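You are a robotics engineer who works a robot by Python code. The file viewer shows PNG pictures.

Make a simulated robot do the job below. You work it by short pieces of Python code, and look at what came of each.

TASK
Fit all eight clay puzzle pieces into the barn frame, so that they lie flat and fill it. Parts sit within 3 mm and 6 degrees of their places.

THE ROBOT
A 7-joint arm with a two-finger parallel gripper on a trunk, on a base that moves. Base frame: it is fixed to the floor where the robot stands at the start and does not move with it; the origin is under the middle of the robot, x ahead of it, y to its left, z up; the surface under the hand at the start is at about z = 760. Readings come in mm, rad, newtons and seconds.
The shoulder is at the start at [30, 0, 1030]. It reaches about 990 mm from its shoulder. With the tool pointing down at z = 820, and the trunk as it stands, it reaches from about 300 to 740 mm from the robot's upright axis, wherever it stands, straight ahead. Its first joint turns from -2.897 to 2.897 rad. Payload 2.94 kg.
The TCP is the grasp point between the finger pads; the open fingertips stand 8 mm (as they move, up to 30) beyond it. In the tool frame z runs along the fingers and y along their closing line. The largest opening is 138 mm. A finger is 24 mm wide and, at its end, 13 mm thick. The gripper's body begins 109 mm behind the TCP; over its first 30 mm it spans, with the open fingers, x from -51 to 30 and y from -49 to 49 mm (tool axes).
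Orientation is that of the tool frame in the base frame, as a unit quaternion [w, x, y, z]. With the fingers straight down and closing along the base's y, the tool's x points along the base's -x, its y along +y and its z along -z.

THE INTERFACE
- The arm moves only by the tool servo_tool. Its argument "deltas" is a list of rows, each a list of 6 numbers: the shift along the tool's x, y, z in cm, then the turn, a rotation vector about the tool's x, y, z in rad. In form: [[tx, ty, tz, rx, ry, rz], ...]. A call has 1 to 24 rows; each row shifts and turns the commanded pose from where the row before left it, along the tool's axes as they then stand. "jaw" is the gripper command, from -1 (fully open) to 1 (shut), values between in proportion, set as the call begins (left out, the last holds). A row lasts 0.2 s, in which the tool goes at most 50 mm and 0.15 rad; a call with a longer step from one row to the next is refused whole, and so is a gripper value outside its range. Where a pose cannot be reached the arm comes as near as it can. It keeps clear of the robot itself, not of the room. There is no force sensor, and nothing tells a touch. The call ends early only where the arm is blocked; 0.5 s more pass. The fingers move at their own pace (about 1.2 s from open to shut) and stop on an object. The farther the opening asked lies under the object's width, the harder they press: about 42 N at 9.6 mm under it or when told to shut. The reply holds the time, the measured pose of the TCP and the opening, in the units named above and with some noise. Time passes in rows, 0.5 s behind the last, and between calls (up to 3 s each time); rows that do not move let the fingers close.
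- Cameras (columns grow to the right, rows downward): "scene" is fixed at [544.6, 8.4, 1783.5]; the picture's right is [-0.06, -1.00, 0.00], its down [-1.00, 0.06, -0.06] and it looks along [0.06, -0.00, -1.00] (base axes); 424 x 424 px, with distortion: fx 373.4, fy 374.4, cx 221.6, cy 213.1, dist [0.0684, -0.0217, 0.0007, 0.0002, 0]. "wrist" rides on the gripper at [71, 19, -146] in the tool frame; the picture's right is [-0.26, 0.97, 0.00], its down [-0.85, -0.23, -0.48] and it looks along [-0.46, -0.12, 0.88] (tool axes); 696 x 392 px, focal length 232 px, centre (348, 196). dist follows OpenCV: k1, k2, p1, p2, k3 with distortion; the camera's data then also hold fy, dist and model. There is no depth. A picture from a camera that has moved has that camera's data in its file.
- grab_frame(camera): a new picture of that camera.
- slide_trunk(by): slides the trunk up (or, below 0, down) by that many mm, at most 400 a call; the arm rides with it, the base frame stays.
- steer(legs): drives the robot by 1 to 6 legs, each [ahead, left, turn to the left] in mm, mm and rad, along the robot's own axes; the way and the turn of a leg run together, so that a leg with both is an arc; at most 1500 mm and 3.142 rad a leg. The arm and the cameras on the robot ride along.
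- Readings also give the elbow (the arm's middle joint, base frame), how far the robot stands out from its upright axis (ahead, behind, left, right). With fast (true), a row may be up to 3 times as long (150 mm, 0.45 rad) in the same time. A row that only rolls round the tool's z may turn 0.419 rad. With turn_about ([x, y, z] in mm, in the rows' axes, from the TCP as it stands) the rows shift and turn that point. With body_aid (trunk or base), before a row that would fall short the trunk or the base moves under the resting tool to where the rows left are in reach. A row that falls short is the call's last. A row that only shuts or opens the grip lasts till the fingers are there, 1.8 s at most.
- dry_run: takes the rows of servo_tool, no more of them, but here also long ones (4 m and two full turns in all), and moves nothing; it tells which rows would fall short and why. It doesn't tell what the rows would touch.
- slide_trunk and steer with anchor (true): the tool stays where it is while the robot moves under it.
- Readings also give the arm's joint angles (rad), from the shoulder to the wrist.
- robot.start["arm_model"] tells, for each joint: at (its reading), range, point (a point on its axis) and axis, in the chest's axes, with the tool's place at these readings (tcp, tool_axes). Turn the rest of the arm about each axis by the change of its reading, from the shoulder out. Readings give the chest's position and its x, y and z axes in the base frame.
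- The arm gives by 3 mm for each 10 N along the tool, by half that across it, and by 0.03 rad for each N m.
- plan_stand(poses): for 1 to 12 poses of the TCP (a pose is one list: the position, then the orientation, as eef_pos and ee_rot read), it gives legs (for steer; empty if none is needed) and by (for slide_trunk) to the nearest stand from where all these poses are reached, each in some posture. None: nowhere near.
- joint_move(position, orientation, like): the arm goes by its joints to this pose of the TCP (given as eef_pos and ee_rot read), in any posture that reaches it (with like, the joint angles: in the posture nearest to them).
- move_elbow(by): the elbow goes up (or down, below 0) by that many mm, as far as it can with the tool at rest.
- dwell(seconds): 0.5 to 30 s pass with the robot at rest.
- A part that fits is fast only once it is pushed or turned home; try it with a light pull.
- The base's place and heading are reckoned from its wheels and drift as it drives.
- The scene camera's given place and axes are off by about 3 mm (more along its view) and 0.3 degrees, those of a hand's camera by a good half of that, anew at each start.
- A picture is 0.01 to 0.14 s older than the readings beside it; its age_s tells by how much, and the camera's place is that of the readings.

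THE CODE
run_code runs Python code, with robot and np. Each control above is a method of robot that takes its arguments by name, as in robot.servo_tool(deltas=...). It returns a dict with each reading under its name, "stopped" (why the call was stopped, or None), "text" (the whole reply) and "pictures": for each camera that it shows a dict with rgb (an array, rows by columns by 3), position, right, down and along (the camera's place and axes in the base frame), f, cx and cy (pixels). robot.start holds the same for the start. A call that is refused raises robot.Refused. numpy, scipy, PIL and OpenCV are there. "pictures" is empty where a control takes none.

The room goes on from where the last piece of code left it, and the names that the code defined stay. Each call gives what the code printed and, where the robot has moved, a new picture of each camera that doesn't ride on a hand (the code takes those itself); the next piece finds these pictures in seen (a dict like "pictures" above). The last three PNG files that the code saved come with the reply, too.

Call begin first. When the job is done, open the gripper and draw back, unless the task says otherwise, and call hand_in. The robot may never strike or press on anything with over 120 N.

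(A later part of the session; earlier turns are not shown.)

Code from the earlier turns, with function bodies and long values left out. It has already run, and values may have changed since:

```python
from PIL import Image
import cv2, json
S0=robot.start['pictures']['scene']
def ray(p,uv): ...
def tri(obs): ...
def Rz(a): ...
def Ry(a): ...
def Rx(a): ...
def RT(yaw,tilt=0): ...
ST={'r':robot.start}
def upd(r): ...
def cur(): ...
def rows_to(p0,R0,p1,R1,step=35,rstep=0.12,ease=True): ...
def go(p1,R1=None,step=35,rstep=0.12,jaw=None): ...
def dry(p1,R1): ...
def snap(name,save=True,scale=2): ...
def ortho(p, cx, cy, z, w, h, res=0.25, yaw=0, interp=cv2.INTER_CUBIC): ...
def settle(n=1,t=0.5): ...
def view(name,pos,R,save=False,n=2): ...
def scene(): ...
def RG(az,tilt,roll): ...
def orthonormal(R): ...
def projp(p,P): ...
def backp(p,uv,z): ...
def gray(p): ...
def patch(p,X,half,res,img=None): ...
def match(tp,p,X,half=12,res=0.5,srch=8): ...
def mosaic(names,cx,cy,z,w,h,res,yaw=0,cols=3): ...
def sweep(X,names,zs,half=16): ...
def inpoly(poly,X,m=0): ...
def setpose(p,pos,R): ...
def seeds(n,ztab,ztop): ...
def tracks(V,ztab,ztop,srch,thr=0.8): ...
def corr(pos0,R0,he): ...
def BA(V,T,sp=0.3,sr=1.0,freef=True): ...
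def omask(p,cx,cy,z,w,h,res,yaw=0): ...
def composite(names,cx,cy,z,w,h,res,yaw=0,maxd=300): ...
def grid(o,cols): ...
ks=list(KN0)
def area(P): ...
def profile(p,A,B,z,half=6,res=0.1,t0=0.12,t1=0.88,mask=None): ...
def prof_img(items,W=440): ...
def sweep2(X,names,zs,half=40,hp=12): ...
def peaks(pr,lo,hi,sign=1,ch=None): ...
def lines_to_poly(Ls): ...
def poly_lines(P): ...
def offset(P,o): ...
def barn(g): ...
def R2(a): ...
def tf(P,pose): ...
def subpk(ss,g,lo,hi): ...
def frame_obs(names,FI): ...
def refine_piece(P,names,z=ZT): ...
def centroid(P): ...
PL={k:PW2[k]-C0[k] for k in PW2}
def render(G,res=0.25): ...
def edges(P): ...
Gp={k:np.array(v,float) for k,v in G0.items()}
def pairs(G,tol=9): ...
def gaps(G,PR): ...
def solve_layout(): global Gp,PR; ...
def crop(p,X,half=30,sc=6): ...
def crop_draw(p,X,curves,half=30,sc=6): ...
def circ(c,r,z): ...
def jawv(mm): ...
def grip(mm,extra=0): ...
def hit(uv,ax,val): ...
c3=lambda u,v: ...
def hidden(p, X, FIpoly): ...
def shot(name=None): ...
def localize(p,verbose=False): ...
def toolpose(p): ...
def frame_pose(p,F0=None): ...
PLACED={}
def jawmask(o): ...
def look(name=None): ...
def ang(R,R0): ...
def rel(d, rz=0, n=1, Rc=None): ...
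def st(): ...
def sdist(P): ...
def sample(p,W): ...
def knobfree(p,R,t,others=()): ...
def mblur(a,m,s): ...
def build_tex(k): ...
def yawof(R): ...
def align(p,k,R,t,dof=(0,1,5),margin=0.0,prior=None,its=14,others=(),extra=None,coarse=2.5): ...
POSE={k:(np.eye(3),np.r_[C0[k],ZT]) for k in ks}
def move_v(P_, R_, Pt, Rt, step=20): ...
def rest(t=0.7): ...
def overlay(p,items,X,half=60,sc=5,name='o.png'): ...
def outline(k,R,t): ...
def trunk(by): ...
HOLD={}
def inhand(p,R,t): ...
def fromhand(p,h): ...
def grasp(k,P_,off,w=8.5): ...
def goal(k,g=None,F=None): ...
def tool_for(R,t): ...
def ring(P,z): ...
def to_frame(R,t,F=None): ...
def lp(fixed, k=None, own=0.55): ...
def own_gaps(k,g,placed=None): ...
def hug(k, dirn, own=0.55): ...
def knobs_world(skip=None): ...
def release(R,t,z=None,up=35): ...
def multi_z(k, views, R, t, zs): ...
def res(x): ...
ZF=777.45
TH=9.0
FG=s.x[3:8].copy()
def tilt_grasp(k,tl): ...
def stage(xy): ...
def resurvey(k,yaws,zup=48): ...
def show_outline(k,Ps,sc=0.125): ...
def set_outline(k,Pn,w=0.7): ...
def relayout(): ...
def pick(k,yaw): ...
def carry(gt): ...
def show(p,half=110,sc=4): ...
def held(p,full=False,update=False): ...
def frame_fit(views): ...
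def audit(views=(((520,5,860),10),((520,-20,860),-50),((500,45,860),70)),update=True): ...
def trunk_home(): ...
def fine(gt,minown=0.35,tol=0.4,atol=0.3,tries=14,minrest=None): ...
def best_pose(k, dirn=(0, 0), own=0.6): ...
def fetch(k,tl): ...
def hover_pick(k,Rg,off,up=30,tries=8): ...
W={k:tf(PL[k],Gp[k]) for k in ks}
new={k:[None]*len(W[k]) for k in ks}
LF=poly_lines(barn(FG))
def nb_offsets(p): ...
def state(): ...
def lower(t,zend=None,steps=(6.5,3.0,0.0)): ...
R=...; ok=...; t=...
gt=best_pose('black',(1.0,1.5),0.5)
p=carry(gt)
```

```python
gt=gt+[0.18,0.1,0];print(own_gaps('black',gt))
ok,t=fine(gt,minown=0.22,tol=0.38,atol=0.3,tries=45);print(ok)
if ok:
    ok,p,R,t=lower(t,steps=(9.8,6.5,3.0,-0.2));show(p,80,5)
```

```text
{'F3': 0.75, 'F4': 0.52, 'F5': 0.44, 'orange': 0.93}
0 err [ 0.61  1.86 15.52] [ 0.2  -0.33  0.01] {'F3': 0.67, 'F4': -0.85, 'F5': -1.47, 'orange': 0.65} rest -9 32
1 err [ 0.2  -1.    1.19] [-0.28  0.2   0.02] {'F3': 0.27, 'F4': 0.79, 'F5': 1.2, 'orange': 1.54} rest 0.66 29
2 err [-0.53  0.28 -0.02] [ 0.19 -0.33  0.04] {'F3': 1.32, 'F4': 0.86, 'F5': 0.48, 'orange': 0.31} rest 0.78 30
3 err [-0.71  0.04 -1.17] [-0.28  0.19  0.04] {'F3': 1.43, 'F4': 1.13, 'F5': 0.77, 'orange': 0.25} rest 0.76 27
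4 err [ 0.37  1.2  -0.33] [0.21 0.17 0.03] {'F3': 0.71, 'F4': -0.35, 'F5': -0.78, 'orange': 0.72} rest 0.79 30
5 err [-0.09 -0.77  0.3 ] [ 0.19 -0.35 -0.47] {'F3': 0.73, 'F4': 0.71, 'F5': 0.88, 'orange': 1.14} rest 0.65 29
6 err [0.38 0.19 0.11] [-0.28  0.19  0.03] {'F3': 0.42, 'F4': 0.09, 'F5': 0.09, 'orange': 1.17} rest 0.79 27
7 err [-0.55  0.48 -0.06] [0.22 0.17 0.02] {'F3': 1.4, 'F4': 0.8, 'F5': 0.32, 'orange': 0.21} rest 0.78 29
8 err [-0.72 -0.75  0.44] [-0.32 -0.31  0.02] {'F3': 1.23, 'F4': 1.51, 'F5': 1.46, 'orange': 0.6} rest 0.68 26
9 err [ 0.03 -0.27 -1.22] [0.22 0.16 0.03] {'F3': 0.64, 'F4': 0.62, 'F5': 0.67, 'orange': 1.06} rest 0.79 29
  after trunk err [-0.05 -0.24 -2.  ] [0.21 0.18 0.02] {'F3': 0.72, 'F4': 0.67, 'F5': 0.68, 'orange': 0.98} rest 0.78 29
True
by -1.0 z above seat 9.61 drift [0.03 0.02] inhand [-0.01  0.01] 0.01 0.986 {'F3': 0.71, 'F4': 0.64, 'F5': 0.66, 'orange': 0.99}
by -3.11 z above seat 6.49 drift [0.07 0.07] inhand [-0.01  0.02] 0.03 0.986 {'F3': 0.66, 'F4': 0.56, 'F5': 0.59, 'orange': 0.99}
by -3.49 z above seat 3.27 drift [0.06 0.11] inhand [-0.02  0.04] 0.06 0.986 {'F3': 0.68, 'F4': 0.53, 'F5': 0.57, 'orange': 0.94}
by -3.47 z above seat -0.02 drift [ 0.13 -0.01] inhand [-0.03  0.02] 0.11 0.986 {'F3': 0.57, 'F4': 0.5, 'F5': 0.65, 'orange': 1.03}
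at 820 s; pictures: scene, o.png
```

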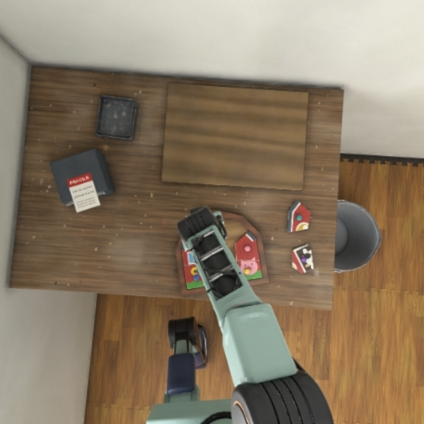

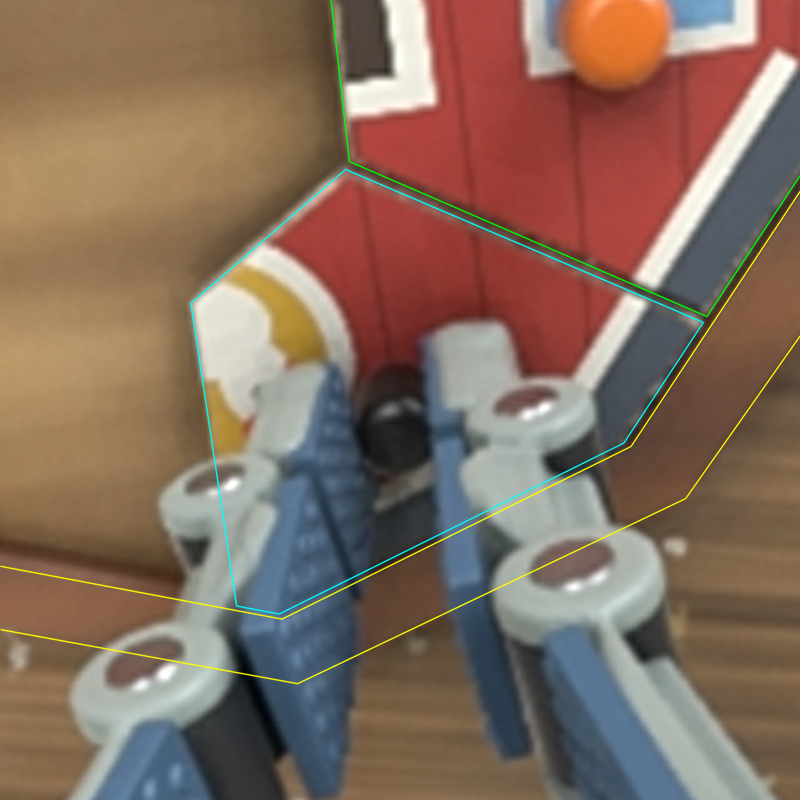

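```python
p=release(R,t);PLACED['black']=to_frame(*POSE['black']);print(own_gaps('black',PLACED['black']))
trunk_home();vs=audit(views=(((560,20,860),10),((520,50,860),70),((520,5,860),10),((540,-30,860),-50)));print(lp(PLACED)[0])
Image.open('o.png').save('a.png')
pick('teal',25)
gt=best_pose('teal',(1.5,-1.0),0.5);print(gt,Gp['teal'],own_gaps('teal',gt),lp({**PLACED,'teal':gt})[0])
p=carry(gt);show(p)
```

```text
opening 32.0
released [0.01 0.08 0.02] 0.08 {'ncc': 0.969, 'frac': 0.46, 'sd': array([0.03, 0.03, 0.08])}
lifted [ 0.14 -0.06  0.  ] -0.18 {'ncc': 0.988, 'frac': 0.64, 'sd': array([0.03, 0.03, 0.07])}
{'F3': 0.47, 'F4': 0.43, 'F5': 0.54, 'orange': 1.21}
frame (array([420.25,   8.8 ,   5.24]), 60, 0.14) model [420.2    8.83   5.27]
blue 3 moved [ 0.03 -0.08] 0.07 dz -0.31 off nominal [-0.2   0.25  0.1 ]
yellow 4 moved [ 0.07 -0.  ] -0.0 dz -0.66 off nominal [-0.71 -0.59 -0.07]
green 4 moved [ 0.01 -0.01] -0.05 dz -0.78 off nominal [-0.1  -0.1   0.06]
orange 4 moved [-0.05 -0.  ] -0.03 dz -0.77 off nominal [-0.17  0.3  -0.15]
pink 4 moved [0.04 0.02] 0.0 dz -0.36 off nominal [-0.43 -0.64  0.18]
black 4 moved [-0.   -0.03] 0.0 dz -0.42 off nominal [0.34 0.02 0.01]
blue {'F0': 0.52, 'F6': 0.46, 'green': 1.11, 'orange': 0.68}
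yellow {'F0': 0.01, 'F1': 0.16, 'green': 1.31, 'pink': 0.93}
green {'F0': 0.65, 'blue': 1.11, 'yellow': 1.31, 'orange': 0.97}
orange {'F5': 0.61, 'F6': 0.4, 'blue': 0.68, 'green': 0.97, 'black': 1.25}
pink {'F1': 0.01, 'F2': 0.51, 'yellow': 0.93}
black {'F3': 0.46, 'F4': 0.44, 'F5': 0.56, 'orange': 1.25}
0.789932984913709
pick teal piece [ 580.79 -200.16  770.5 ] -0.09 0.99 lm 8 err [-0.37  1.13  0.09] [ 0.04 -0.12  0.19]
pick teal piece [ 580.8  -200.19  770.5 ] -0.11 0.99 lm 8 err [-0.44  0.11  0.04] [ 0.06 -0.15 -0.31]
down [-0.35 -0.24  0.37] [ 580.75 -200.21  770.5 ] -0.07 {'ncc': 0.989, 'frac': 0.56, 'sd': array([0.03, 0.03, 0.05])}
opening 13.9
shut [ 0.03  0.13 -0.11] [-0.02  0.01  0.04] piece [-0.   0.2  0. ] -0.17 {'ncc': 0.991, 'frac': 0.38, 'sd': array([0.04, 0.05, 0.09])}
lifted 13.9 (array([0., 0., 0.]), array([-0.  ,  0.  ,  0.01]), {'ncc': 0.991, 'frac': 0.38, 'sd': array([0.03, 0.05, 0.09])}) [-0.34  0.14 32.76]
[ 137.02  -37.7  -102.8 ] [ 137.    -37.46 -102.73] {'F2': 0.57, 'F3': 0.62, 'pink': 1.21, 'black': 1.03} 0.84595666928268
place yaw 24.597710339756322 -72.66200541915467
frame (array([420.12,   9.23,   5.34]), 10, 0.08819303375839915) [420.2    8.83   5.27] lm 8
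  neighbours {'blue': array([ 0.29, -0.4 ]), 'yellow': array([ 0.06, -0.17]), 'green': array([ 0.23, -0.15]), 'orange': array([ 0.29, -0.19]), 'pink': array([ 0.36, -0.21]), 'black': array([ 0.16, -0.14])}
[-0.85  0.18 30.3 ] [ 0.04 -0.02  0.03] (array([0.04, 0.04, 0.  ]), array([0.  , 0.  , 0.09]), {'ncc': 0.984, 'frac': 0.38, 'sd': array([0.05, 0.03, 0.09])})
at 854 s; pictures: scene, a.png, o.png
```

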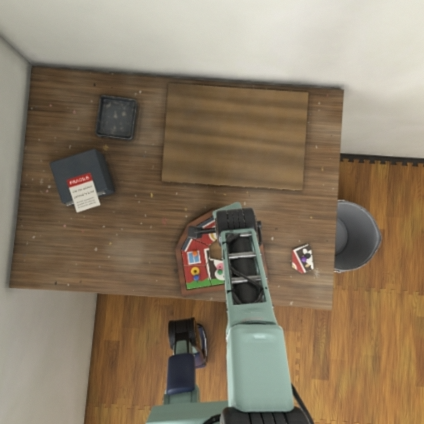

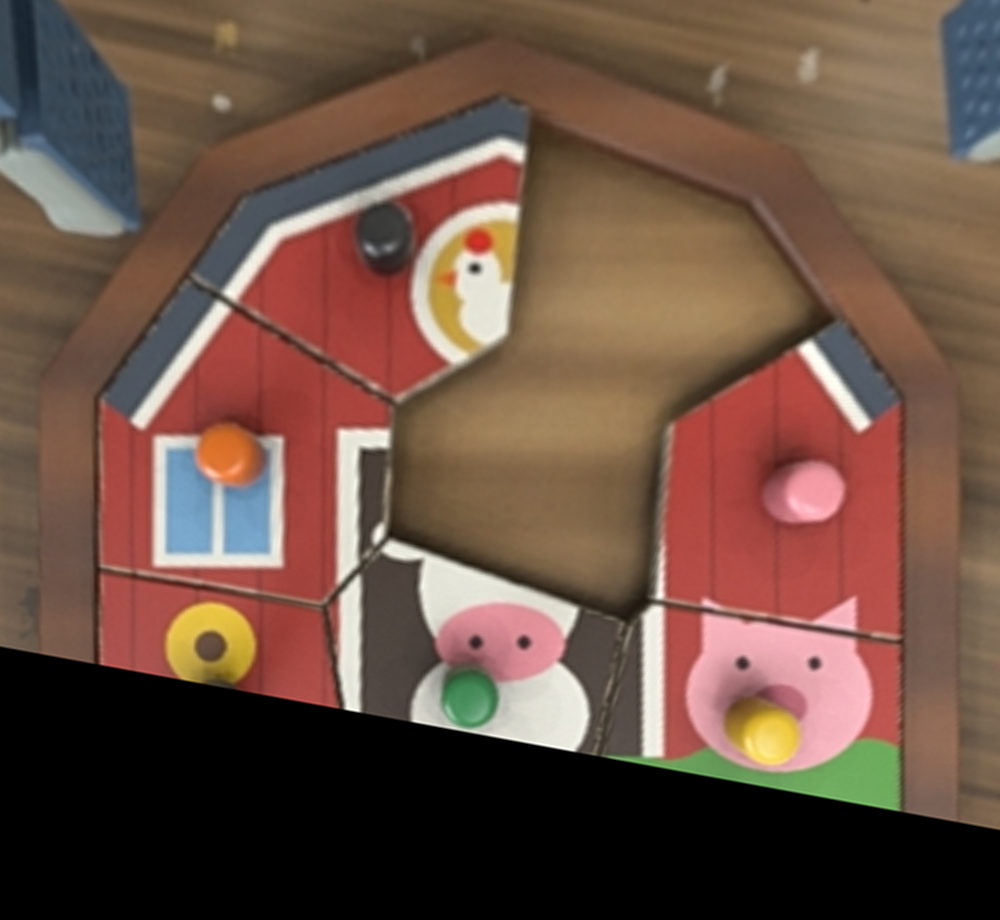

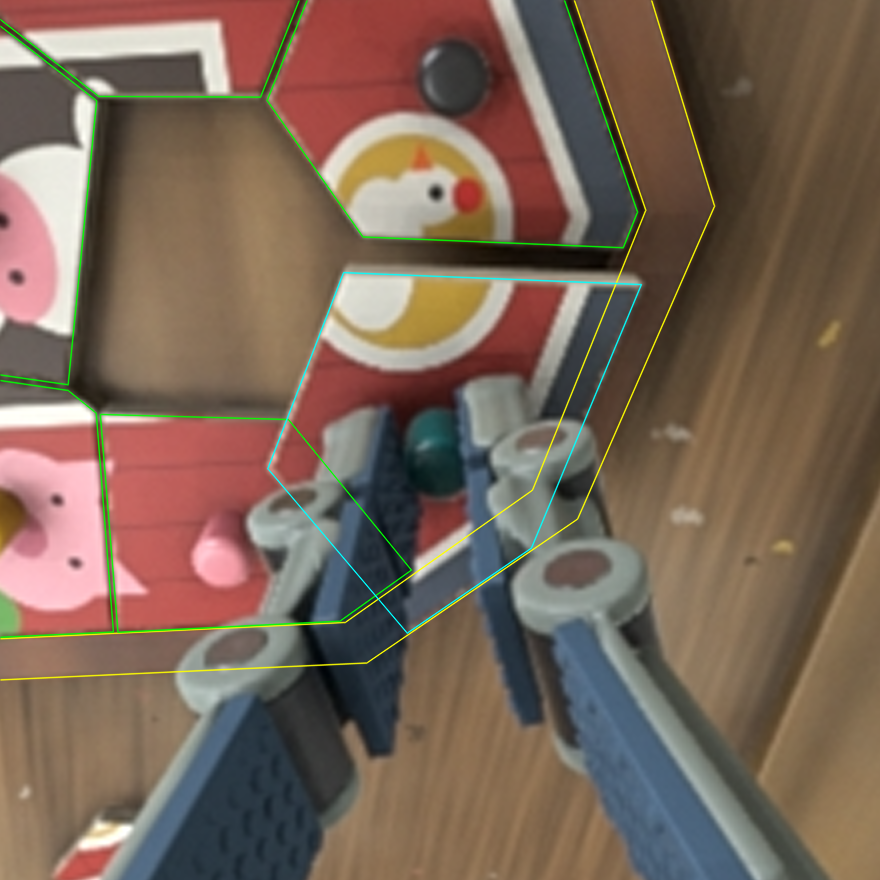

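```python
gt=gt+[0.15,0.05,0];print(own_gaps('teal',gt))
ok,t=fine(gt,minown=0.22,tol=0.38,atol=0.3,tries=45,minrest=0.8);print(ok)
if ok:
    ok,p,R,t=lower(t,steps=(9.8,6.5,3.0,-0.2));show(p,80,5)
```

```text
{'F2': 0.52, 'F3': 0.5, 'pink': 1.36, 'black': 0.96}
  neighbours {'blue': array([ 0.27, -0.4 ]), 'yellow': array([ 0.06, -0.19]), 'green': array([ 0.21, -0.17]), 'orange': array([ 0.28, -0.2 ]), 'pink': array([ 0.32, -0.24]), 'black': array([ 0.16, -0.16])}
0 err [-0.95  0.2  17.49] [ 0.05 -0.02  0.12] {'F2': 1.27, 'F3': 1.51, 'pink': 0.79, 'black': 0.77} rest 0.46 8
1 err [ 0.34  0.07 -0.17] [0.04 0.02 0.12] {'F2': 0.32, 'F3': 0.22, 'pink': 1.75, 'black': 0.9} rest 1.05 7
  after trunk err [ 0.36  0.09 -1.33] [ 0.09 -0.03  0.16] {'F2': 0.3, 'F3': 0.2, 'pink': 1.8, 'black': 0.85} rest 1.05 7
2 err [-0.66  0.13  0.32] [ 0.04 -0.    0.13] {'F2': 1.02, 'F3': 1.2, 'pink': 0.99, 'black': 0.83} rest 0.6 7
3 err [ 0.31 -0.93  0.22] [ 0.11  0.02 -0.36] {'F2': -0.38, 'F3': -0.31, 'pink': 0.85, 'black': 1.77} rest 1.09 6
4 err [ 0.42  0.56 -0.12] [0.04 0.05 0.14] {'F2': 0.62, 'F3': 0.28, 'pink': 2.11, 'black': 0.4} rest 1.0 7
5 err [-0.55  0.57 -0.27] [ 0.11 -0.    0.15] {'F2': 1.26, 'F3': 1.21, 'pink': 1.35, 'black': 0.38} rest 0.57 7
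  neighbours {'blue': array([ 0.46, -0.25]), 'yellow': array([0.12, 0.02]), 'green': array([0.36, 0.04]), 'orange': array([ 0.45, -0.07]), 'pink': array([0.3, 0. ]), 'black': array([ 0.19, -0.03])}
6 err [ 0.33 -0.37  0.19] [-0.52  0.02 -0.39] {'F2': 0.04, 'F3': -0.2, 'pink': 1.17, 'black': 1.2} rest 1.03 6
  neighbours {'blue': array([ 0.3 , -0.37]), 'yellow': array([ 0.1 , -0.17]), 'green': array([ 0.27, -0.17]), 'orange': array([ 0.29, -0.23]), 'pink': array([ 0.32, -0.19]), 'black': array([ 0.09, -0.14])}
7 err [ 0.39 -0.12  0.01] [ 0.02 -0.02  0.16] {'F2': 0.12, 'F3': 0.11, 'pink': 1.7, 'black': 1.06} rest 1.09 7
8 err [-0.16 -0.01 -0.23] [ 0.01 -0.05  0.17] {'F2': 0.55, 'F3': 0.67, 'pink': 1.33, 'black': 0.94} rest 0.84 7
  after trunk err [-0.13 -0.01 -1.43] [0.02 0.   0.16] {'F2': 0.54, 'F3': 0.64, 'pink': 1.36, 'black': 0.95} rest 0.86 7
True
  neighbours {'blue': array([ 0.43, -0.34]), 'yellow': array([ 0.18, -0.13]), 'green': array([ 0.38, -0.14]), 'orange': array([ 0.46, -0.22]), 'pink': array([ 0.4 , -0.08]), 'black': array([ 0.23, -0.17])}
by -1.57 z above seat 10.0 drift [-0.03 -0.12] inhand [0.03 0.03] 0.09 0.985 {'F2': 0.5, 'F3': 0.65, 'pink': 1.23, 'black': 1.1}
by -3.5 z above seat 6.26 drift [ 0.04 -0.05] inhand [0.03 0.04] 0.09 0.985 {'F2': 0.48, 'F3': 0.59, 'pink': 1.35, 'black': 1.01}
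by -3.26 z above seat 3.03 drift [ 0.03 -0.09] inhand [0.04 0.04] 0.1 0.985 {'F2': 0.46, 'F3': 0.59, 'pink': 1.33, 'black': 1.04}
by -3.23 z above seat 0.3 drift [-0.14 -0.1 ] inhand [0.04 0.04] 0.1 0.985 {'F2': 0.56, 'F3': 0.75, 'pink': 1.19, 'black': 1.05}
at 871 s; pictures: scene, o.png
```

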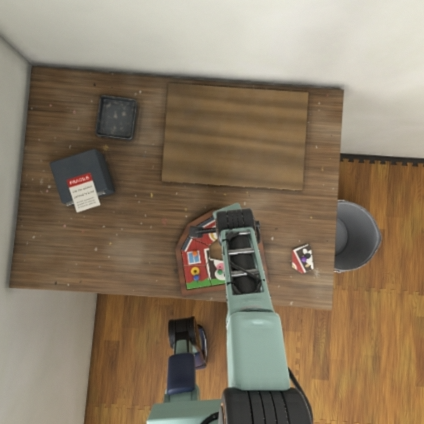

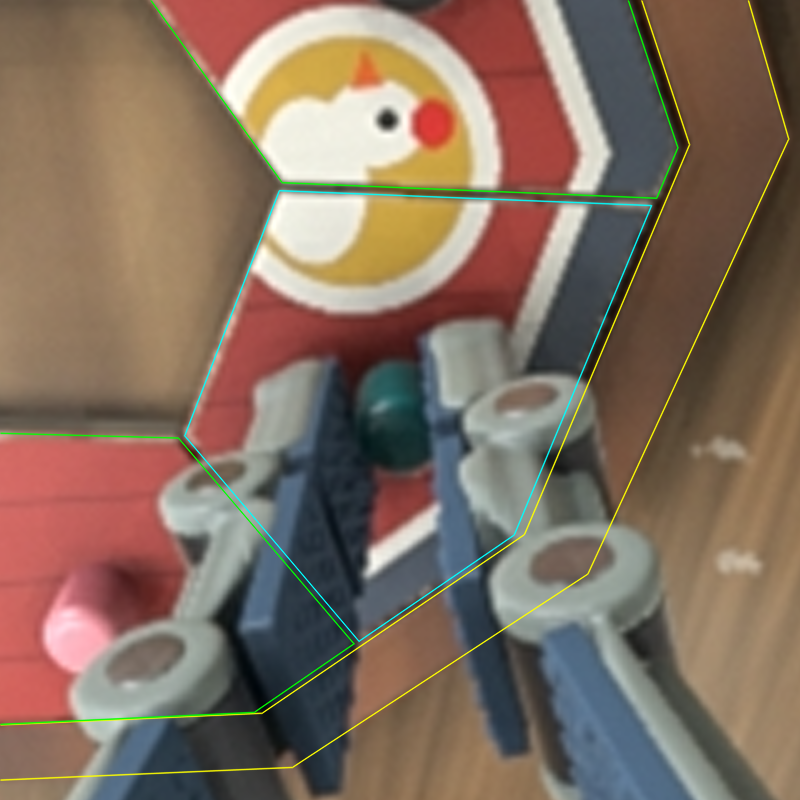

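```python
p=release(R,t);PLACED['teal']=to_frame(*POSE['teal']);print(own_gaps('teal',PLACED['teal']))
trunk_home();vs=audit(views=(((560,10,860),0),((540,-30,860),-50),((520,5,860),10),((520,50,860),70)));print(lp(PLACED)[0])
Image.open('o.png').save('a.png')
pick('purple',95)
gt=best_pose('purple',(0,0),0.8);print(gt,Gp['purple'],own_gaps('purple',gt))
p=carry(gt);show(p)
```

```text
opening 32.1
released [ 0.14 -0.22 -0.3 ] 0.09 {'ncc': 0.981, 'frac': 0.56, 'sd': array([0.03, 0.03, 0.05])}
lifted [0.01 0.15 0.  ] -0.04 {'ncc': 0.989, 'frac': 0.73, 'sd': array([0.03, 0.03, 0.05])}
{'F2': 0.38, 'F3': 0.57, 'pink': 1.29, 'black': 1.08}
frame (array([420.29,   8.85,   5.17]), 58, 0.15) model [420.2    8.83   5.27]
blue 2 moved [-0.05  0.  ] -0.08 dz 0.42 off nominal [-0.25  0.26  0.02]
yellow 3 moved [ 0.02 -0.01] -0.01 dz -0.46 off nominal [-0.7  -0.6  -0.08]
green 4 moved [ 0.01 -0.03] 0.02 dz -0.78 off nominal [-0.09 -0.13  0.08]
orange 4 moved [0.03 0.  ] 0.0 dz -0.76 off nominal [-0.14  0.29 -0.15]
pink 4 moved [ 0.   -0.02] -0.01 dz -0.15 off nominal [-0.43 -0.66  0.17]
black 4 moved [ 0.01 -0.01] 0.01 dz -0.37 off nominal [0.35 0.01 0.02]
teal 4 moved [-0.09 -0.04] 0.06 dz -0.39 off nominal [-0.07 -0.38  0.2 ]
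blue {'F0': 0.51, 'F6': 0.5, 'green': 1.15, 'orange': 0.79}
yellow {'F0': 0.02, 'F1': 0.14, 'green': 1.27, 'pink': 0.92}
green {'F0': 0.64, 'blue': 1.15, 'yellow': 1.27, 'orange': 1.0}
orange {'F5': 0.6, 'F6': 0.41, 'blue': 0.79, 'green': 1.0, 'black': 1.24}
pink {'F1': 0.0, 'F2': 0.49, 'yellow': 0.92, 'teal': 1.22}
black {'F3': 0.45, 'F4': 0.43, 'F5': 0.56, 'orange': 1.24, 'teal': 1.08}
teal {'F2': 0.38, 'F3': 0.63, 'pink': 1.22, 'black': 1.08}
0.8331899412218865
pick purple piece [ 469.8  -203.72  770.5 ] 0.01 0.989 lm 25 err [ 1.74  1.85 -0.57] [-0.3   0.23  0.39]
pick purple piece [ 469.82 -203.71  770.5 ] -0.02 0.988 lm 25 err [-0.42 -1.07 -0.47] [ 0.18  0.22 -0.11]
pick purple piece [ 469.81 -203.7   770.5 ] -0.03 0.988 lm 25 err [-0.45 -0.02 -0.57] [-0.36 -0.28 -0.11]
pick purple piece [ 469.82 -203.7   770.5 ] -0.02 0.988 lm 26 err [ 0.39 -0.61  0.52] [ 0.2   0.23 -0.11]
down [ 0.49 -0.14  0.17] [ 469.82 -203.73  770.5 ] -0.04 {'ncc': 0.982, 'frac': 0.45, 'sd': array([0.02, 0.02, 0.06])}
opening 13.9
shut [-0.08 -1.   -0.03] [0.03 0.02 0.02] piece [-0.5  -0.01  0.  ] 0.15 {'ncc': 0.984, 'frac': 0.32, 'sd': array([0.03, 0.02, 0.06])}
lifted 13.9 (array([-0.,  0.,  0.]), array([-0.,  0., -0.]), {'ncc': 0.984, 'frac': 0.32, 'sd': array([0.03, 0.02, 0.06])}) [-1.08  0.72 32.65]
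[  85.31   -7.84 -112.59] [  85.4    -7.62 -112.69] {'yellow': 1.46, 'green': 0.8, 'orange': 1.21, 'pink': 1.22, 'black': 1.24, 'teal': 0.81}
place yaw 94.943911877345 -12.571997567346347
frame (array([420.25,   8.89,   5.25]), 12, 0.07005334404655628) [420.2    8.83   5.27] lm 59
[ 0.3   0.69 31.62] [-0.31 -0.11  0.21] (array([ 0.01, -0.  ,  0.  ]), array([ 0.  , -0.  , -0.03]), {'ncc': 0.993, 'frac': 0.32, 'sd': array([0.02, 0.02, 0.06])})
at 909 s; pictures: scene, a.png, o.png
```

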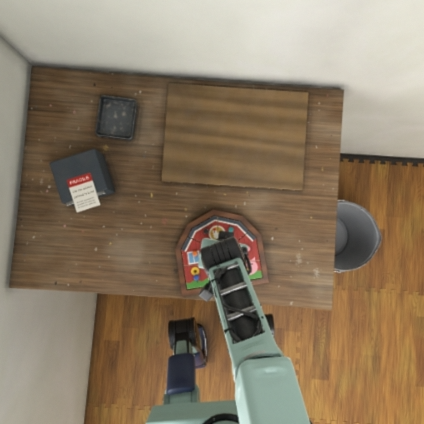

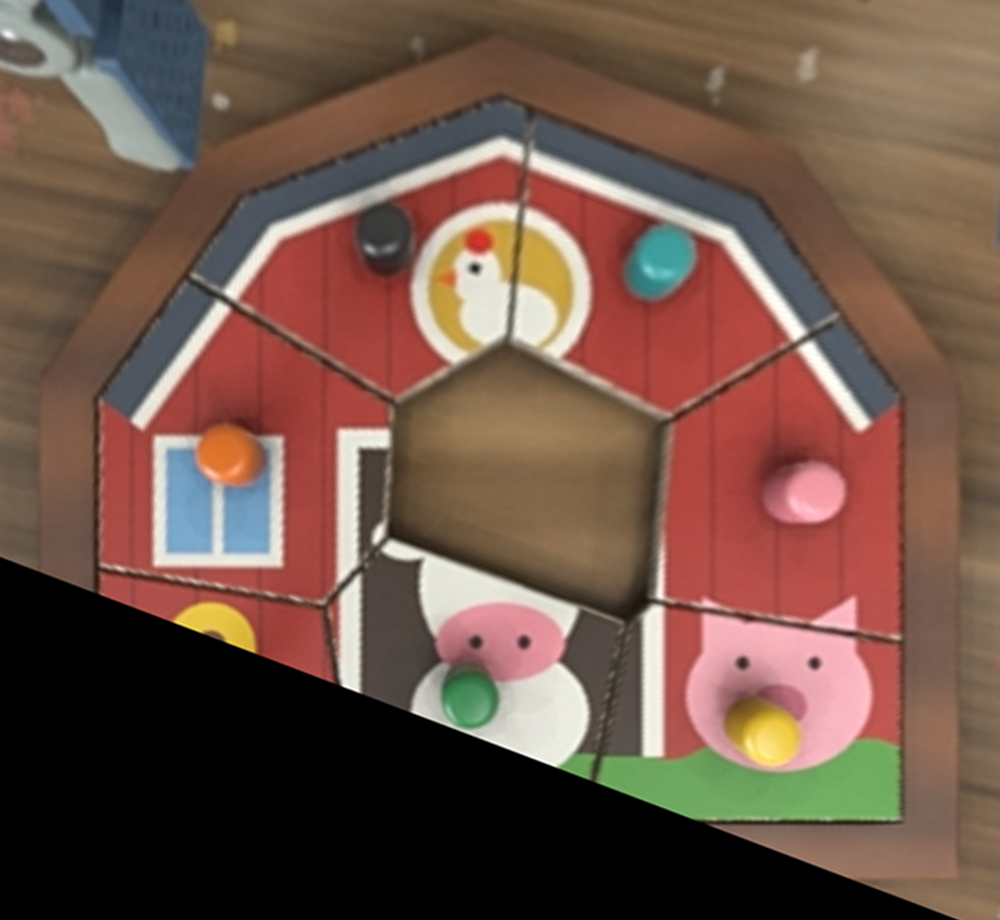

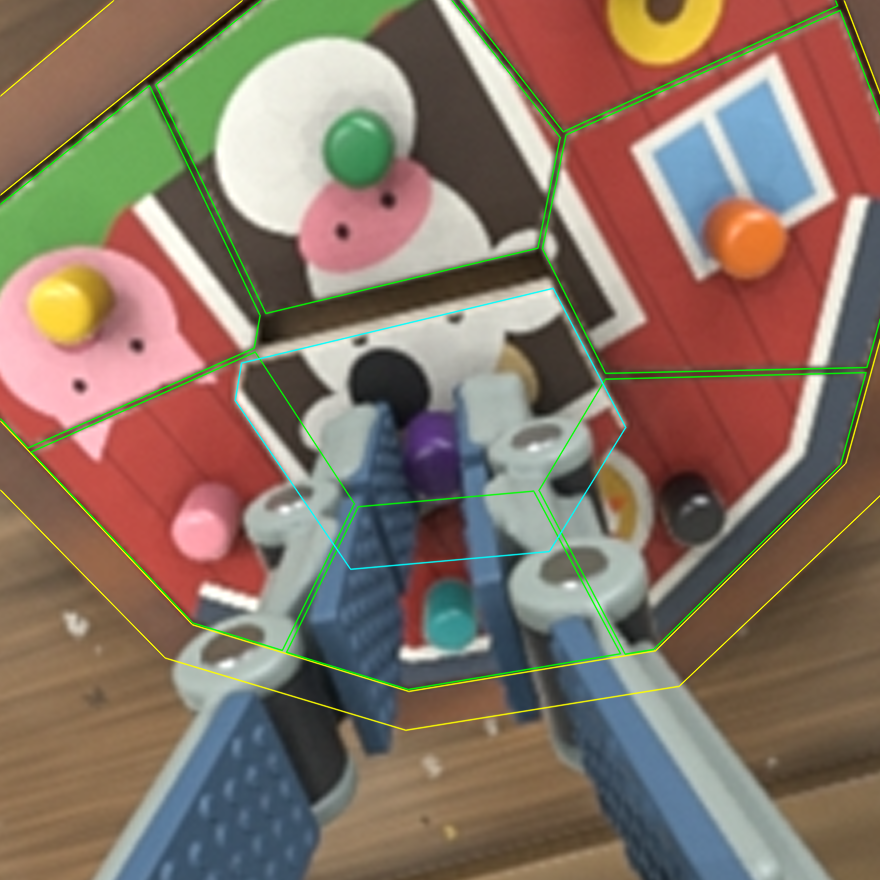

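```python
ok,t=fine(gt,minown=0.55,tol=0.5,atol=0.35,tries=50);print(ok)
if ok:
    ok,p,R,t=lower(t,steps=(9.8,7.5,5,2.5,-0.2));show(p,80,5)
```

```text
0 err [ 0.37  0.51 18.85] [-0.32 -0.11  0.17] {'yellow': 2.07, 'green': 0.95, 'orange': 0.67, 'pink': 1.7, 'black': 0.6, 'teal': 0.67} rest 9 58
1 err [ 0.26 -0.22 -0.7 ] [ 0.18 -0.15 -0.32] {'yellow': 1.49, 'green': 0.94, 'orange': 1.49, 'pink': 0.91, 'black': 1.1, 'teal': 0.37} rest 9 58
2 err [-0.   -0.18  0.12] [0.22 0.35 0.18] {'yellow': 1.31, 'green': 0.75, 'orange': 1.33, 'pink': 1.01, 'black': 1.31, 'teal': 0.75} rest 9 60
  after trunk err [ 0.01  0.42 -0.64] [0.22 0.36 0.18] {'yellow': 1.76, 'green': 0.61, 'orange': 0.74, 'pink': 1.61, 'black': 0.94, 'teal': 0.97} rest 9 60
True
by -2.36 z above seat 9.95 drift [0.03 0.01] inhand [ 0.01 -0.01] -0.04 0.993 {'yellow': 1.79, 'green': 0.64, 'orange': 0.72, 'pink': 1.62, 'black': 0.91, 'teal': 0.94}
by -2.45 z above seat 7.77 drift [0.05 0.05] inhand [ 0.01 -0.  ] -0.04 0.993 {'yellow': 1.83, 'green': 0.66, 'orange': 0.69, 'pink': 1.66, 'black': 0.88, 'teal': 0.94}
by -2.77 z above seat 4.41 drift [-0.17 -0.04] inhand [ 0.01 -0.  ] -0.04 0.993 {'yellow': 1.61, 'green': 0.45, 'orange': 0.77, 'pink': 1.57, 'black': 1.11, 'teal': 1.11}
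by -1.91 z above seat 2.28 drift [-0.1  -0.07] inhand [ 0.01 -0.  ] -0.03 0.993 {'yellow': 1.63, 'green': 0.53, 'orange': 0.81, 'pink': 1.54, 'black': 1.07, 'teal': 1.03}
by -2.48 z above seat 0.09 drift [-0.05  0.  ] inhand [ 0.01 -0.  ] -0.04 0.993 {'yellow': 1.73, 'green': 0.57, 'orange': 0.74, 'pink': 1.62, 'black': 0.99, 'teal': 1.02}
at 919 s; pictures: scene, o.png
```

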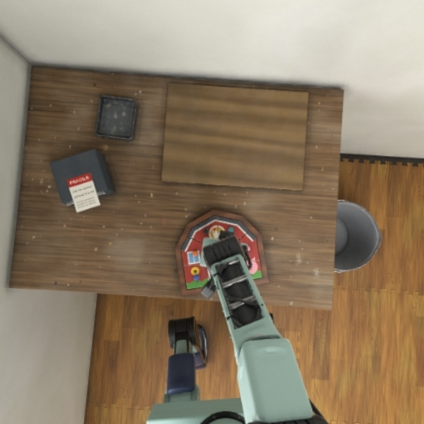

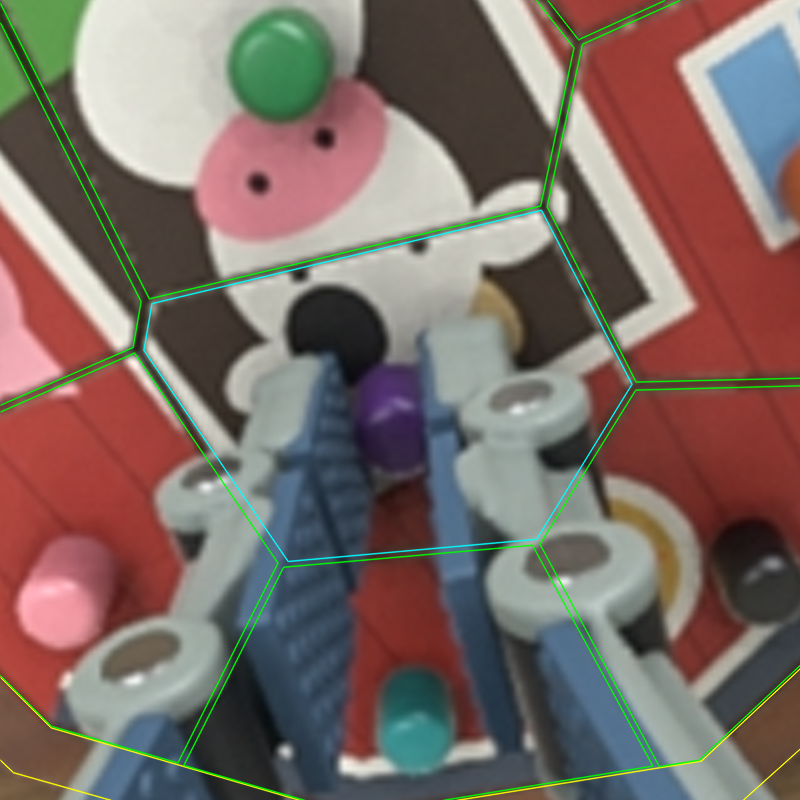

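```python
p=release(R,t);PLACED['purple']=to_frame(*POSE['purple'])
trunk_home();vs=audit(views=(((520,5,880),10),((520,50,860),80),((480,20,870),140),((560,10,860),0),((520,-30,860),-60),((480,-20,860),-120)))
Image.open('o.png').save('a.png')
# a low, slanting look for any raised edge
go([500,0,880],RT(-40));go([440,0,870],RT(0,15));rest();q=look()[0]
Image.fromarray(cv2.resize(q['rgb'][60:300,190:520],None,fx=4,fy=4,interpolation=cv2.INTER_CUBIC)).save('o.png')
```

```text
opening 31.6
released [ 0.06 -0.11 -0.09] -0.17 {'ncc': 0.979, 'frac': 0.44, 'sd': array([0.02, 0.03, 0.06])}
lifted [-0.02 -0.03  0.  ] 0.05 {'ncc': 0.983, 'frac': 0.62, 'sd': array([0.02, 0.02, 0.05])}
frame (array([420.23,   8.77,   5.28]), 81, 0.15) model [420.2    8.83   5.27]
blue 4 moved [ 0.17 -0.09] -0.13 dz -0.11 off nominal [-0.09  0.16 -0.11]
yellow 6 moved [-0.08 -0.04] -0.01 dz -0.19 off nominal [-0.78 -0.63 -0.09]
green 6 moved [ 0.   -0.03] 0.01 dz -0.29 off nominal [-0.09 -0.16  0.1 ]
orange 6 moved [ 0.05 -0.06] 0.01 dz -0.15 off nominal [-0.1   0.23 -0.14]
pink 6 moved [-0.   -0.04] 0.01 dz -0.17 off nominal [-0.43 -0.7   0.18]
black 6 moved [-0.01 -0.03] -0.01 dz -0.05 off nominal [ 0.34 -0.02  0.01]
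teal 6 moved [-0.   -0.03] -0.02 dz -0.17 off nominal [-0.07 -0.4   0.18]
purple 6 moved [-0.05 -0.03] 0.05 dz -0.36 off nominal [-0.12  0.04  0.2 ]
blue {'F0': 0.61, 'F6': 0.55, 'green': 1.01, 'orange': 0.72}
yellow {'F0': -0.07, 'F1': 0.11, 'green': 1.28, 'pink': 0.99, 'purple': 1.69}
green {'F0': 0.64, 'blue': 1.01, 'yellow': 1.28, 'orange': 1.0, 'purple': 0.63}
orange {'F5': 0.62, 'F6': 0.47, 'blue': 0.72, 'green': 1.0, 'black': 1.18, 'purple': 0.87}
pink {'F1': -0.04, 'F2': 0.47, 'yellow': 0.99, 'teal': 1.23, 'purple': 1.53}
black {'F3': 0.45, 'F4': 0.46, 'F5': 0.6, 'orange': 1.18, 'teal': 1.08, 'purple': 1.08}
teal {'F2': 0.37, 'F3': 0.64, 'pink': 1.23, 'black': 1.08, 'purple': 0.99}
purple {'yellow': 1.69, 'green': 0.63, 'orange': 0.87, 'pink': 1.53, 'black': 1.08, 'teal': 0.99}
at 950 s; pictures: scene, a.png, o.png
```

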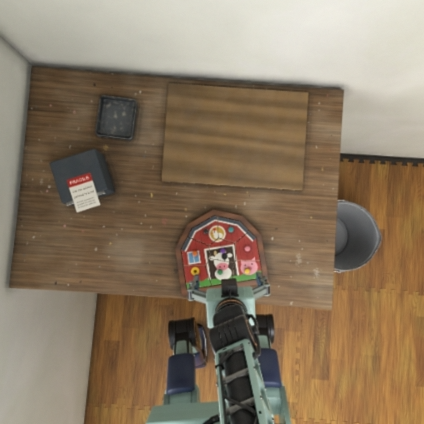

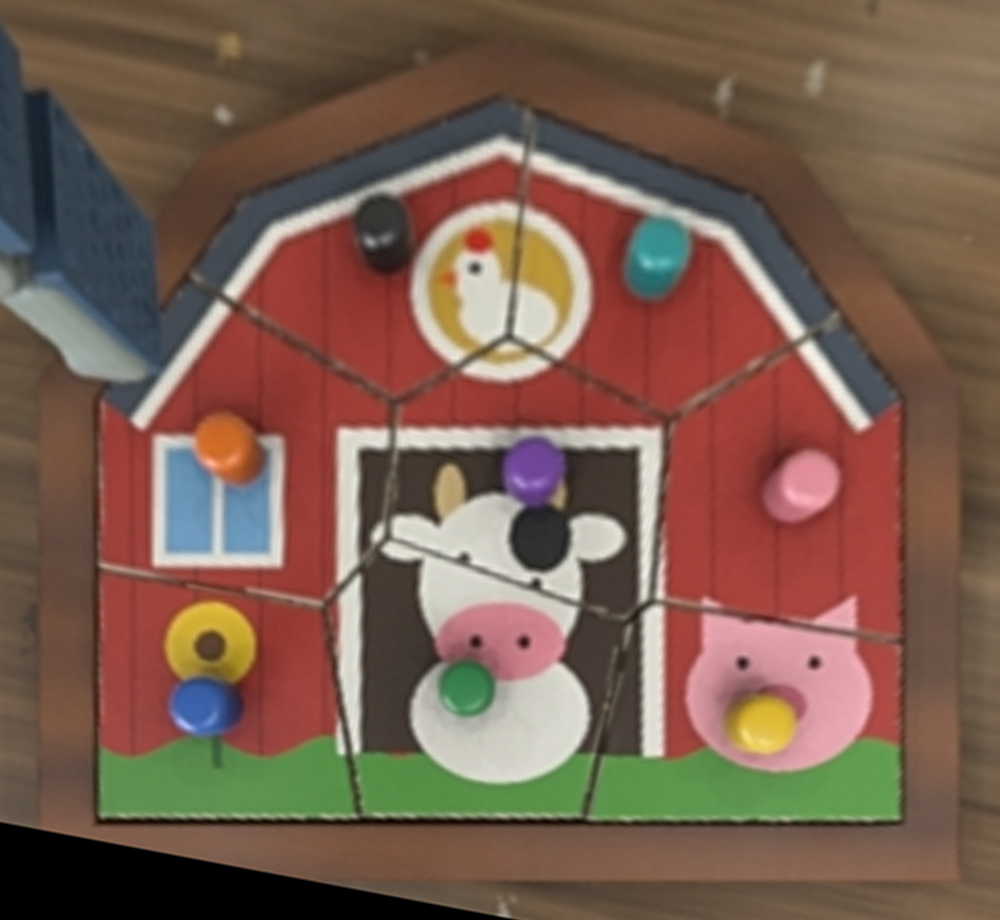

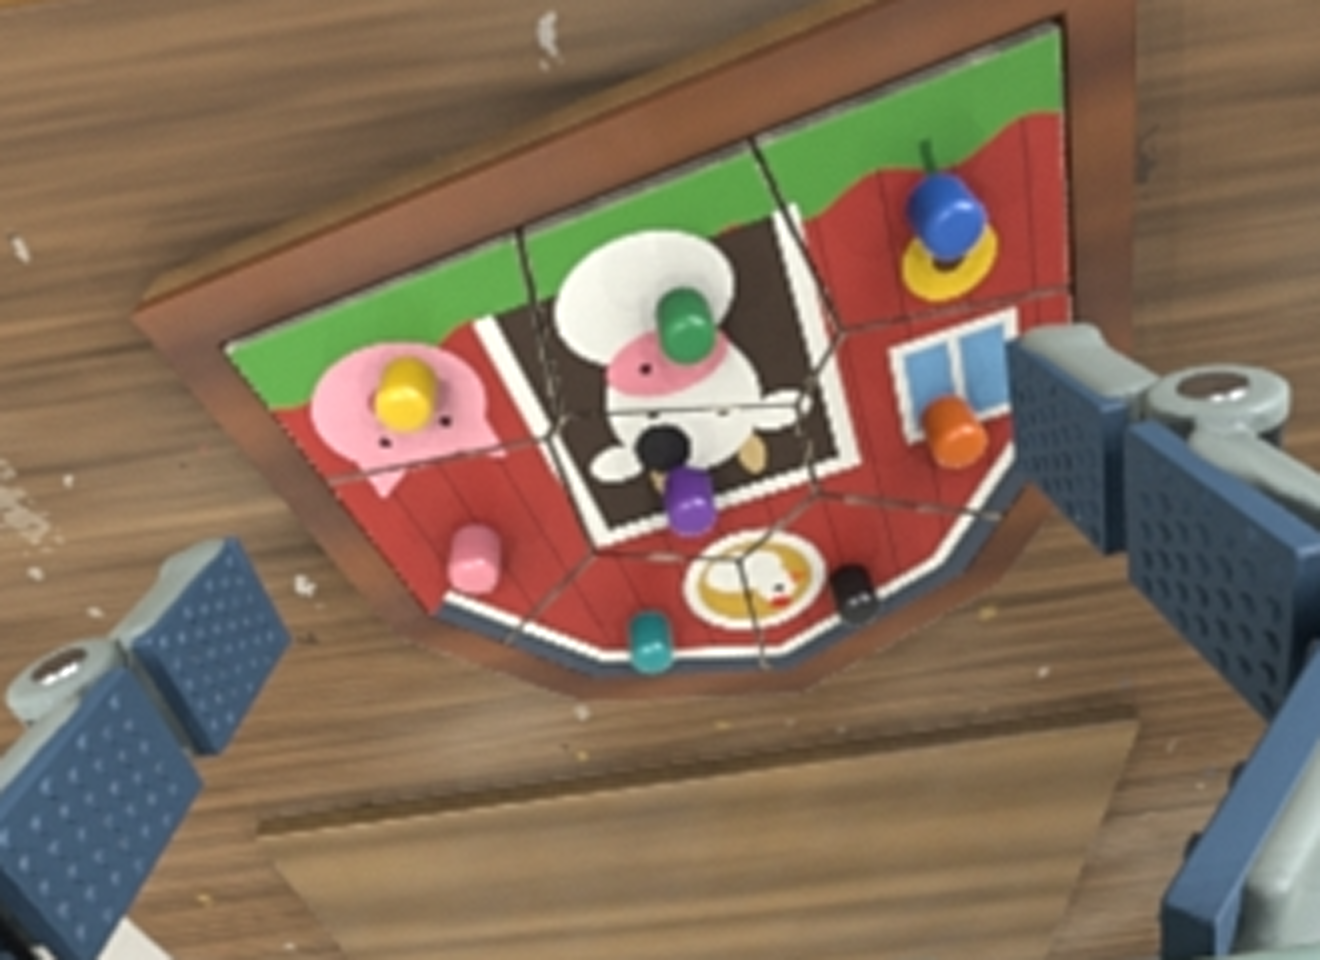

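```python
go([440,30,1000],RT(0),jaw=-1);go([420,260,1098],RT(0));upd(robot.dwell(seconds=3))
B=scene();print(ST['r']['text'])
Image.fromarray(np.hstack([cv2.resize(x['rgb'][50:320,0:400],None,fx=2,fy=2,interpolation=cv2.INTER_CUBIC) for x in (S0,B)])).save('end.png')
```

```text
time_s: 955.7
eef_pos: [416.4, 261.5, 1095.0]
ee_rot: [-0.001, -0.001, 1.0, -0.002]
opening: 137.6
joint angles: [0.321, 0.108, 1.019, 1.871, -0.101, 1.22, 0.73]
elbow: [163.6, 39.6, 1455.5]
trunk travel left (down, up): [-321.0, 132.0]
robot x, y, heading: [69.7, 27.9, 0.004]
stands out: [399.0, 283.0, 326.0, 283.0]
chest position: [67.6, 29.2, 1100.8]
chest axes: [[1.0, 0.0003, 0.0], [-0.0003, 1.0, 0.0], [0.0, 0.0, 1.0]]
at 956 s; pictures: scene, end.png
```

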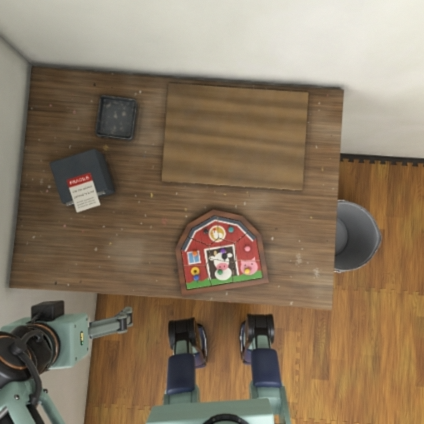

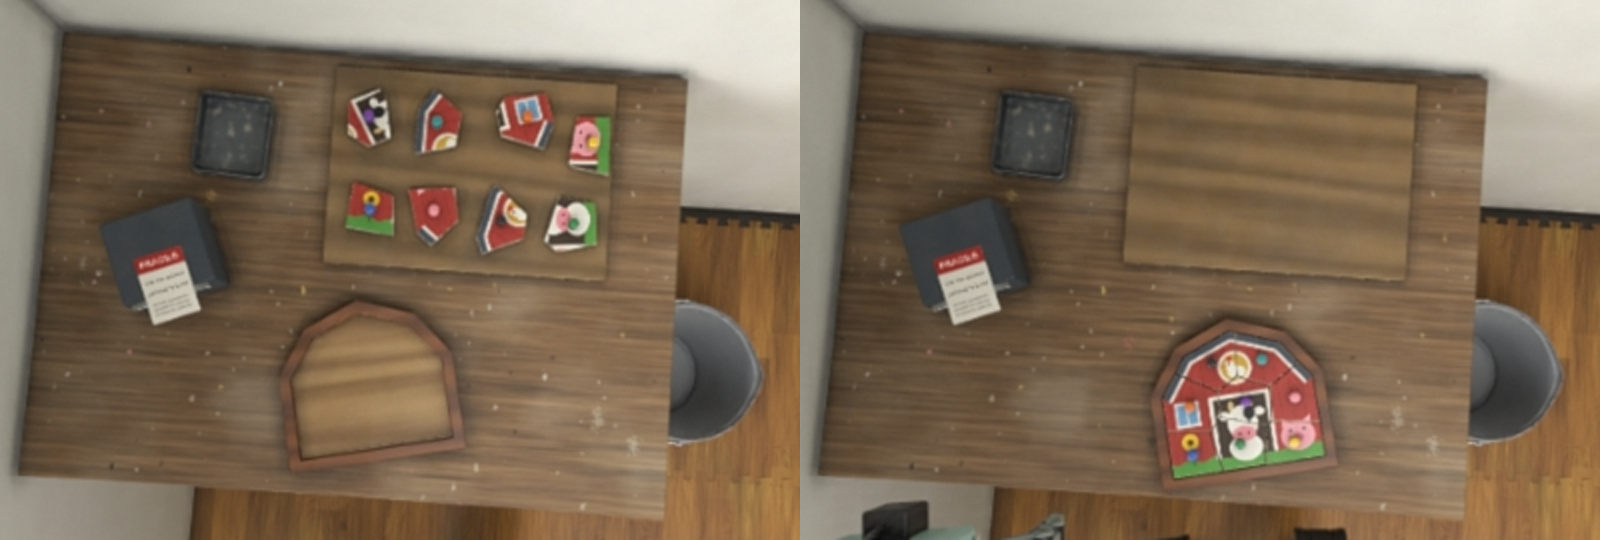

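Request:
hand_in()

```text
Handed in.
```

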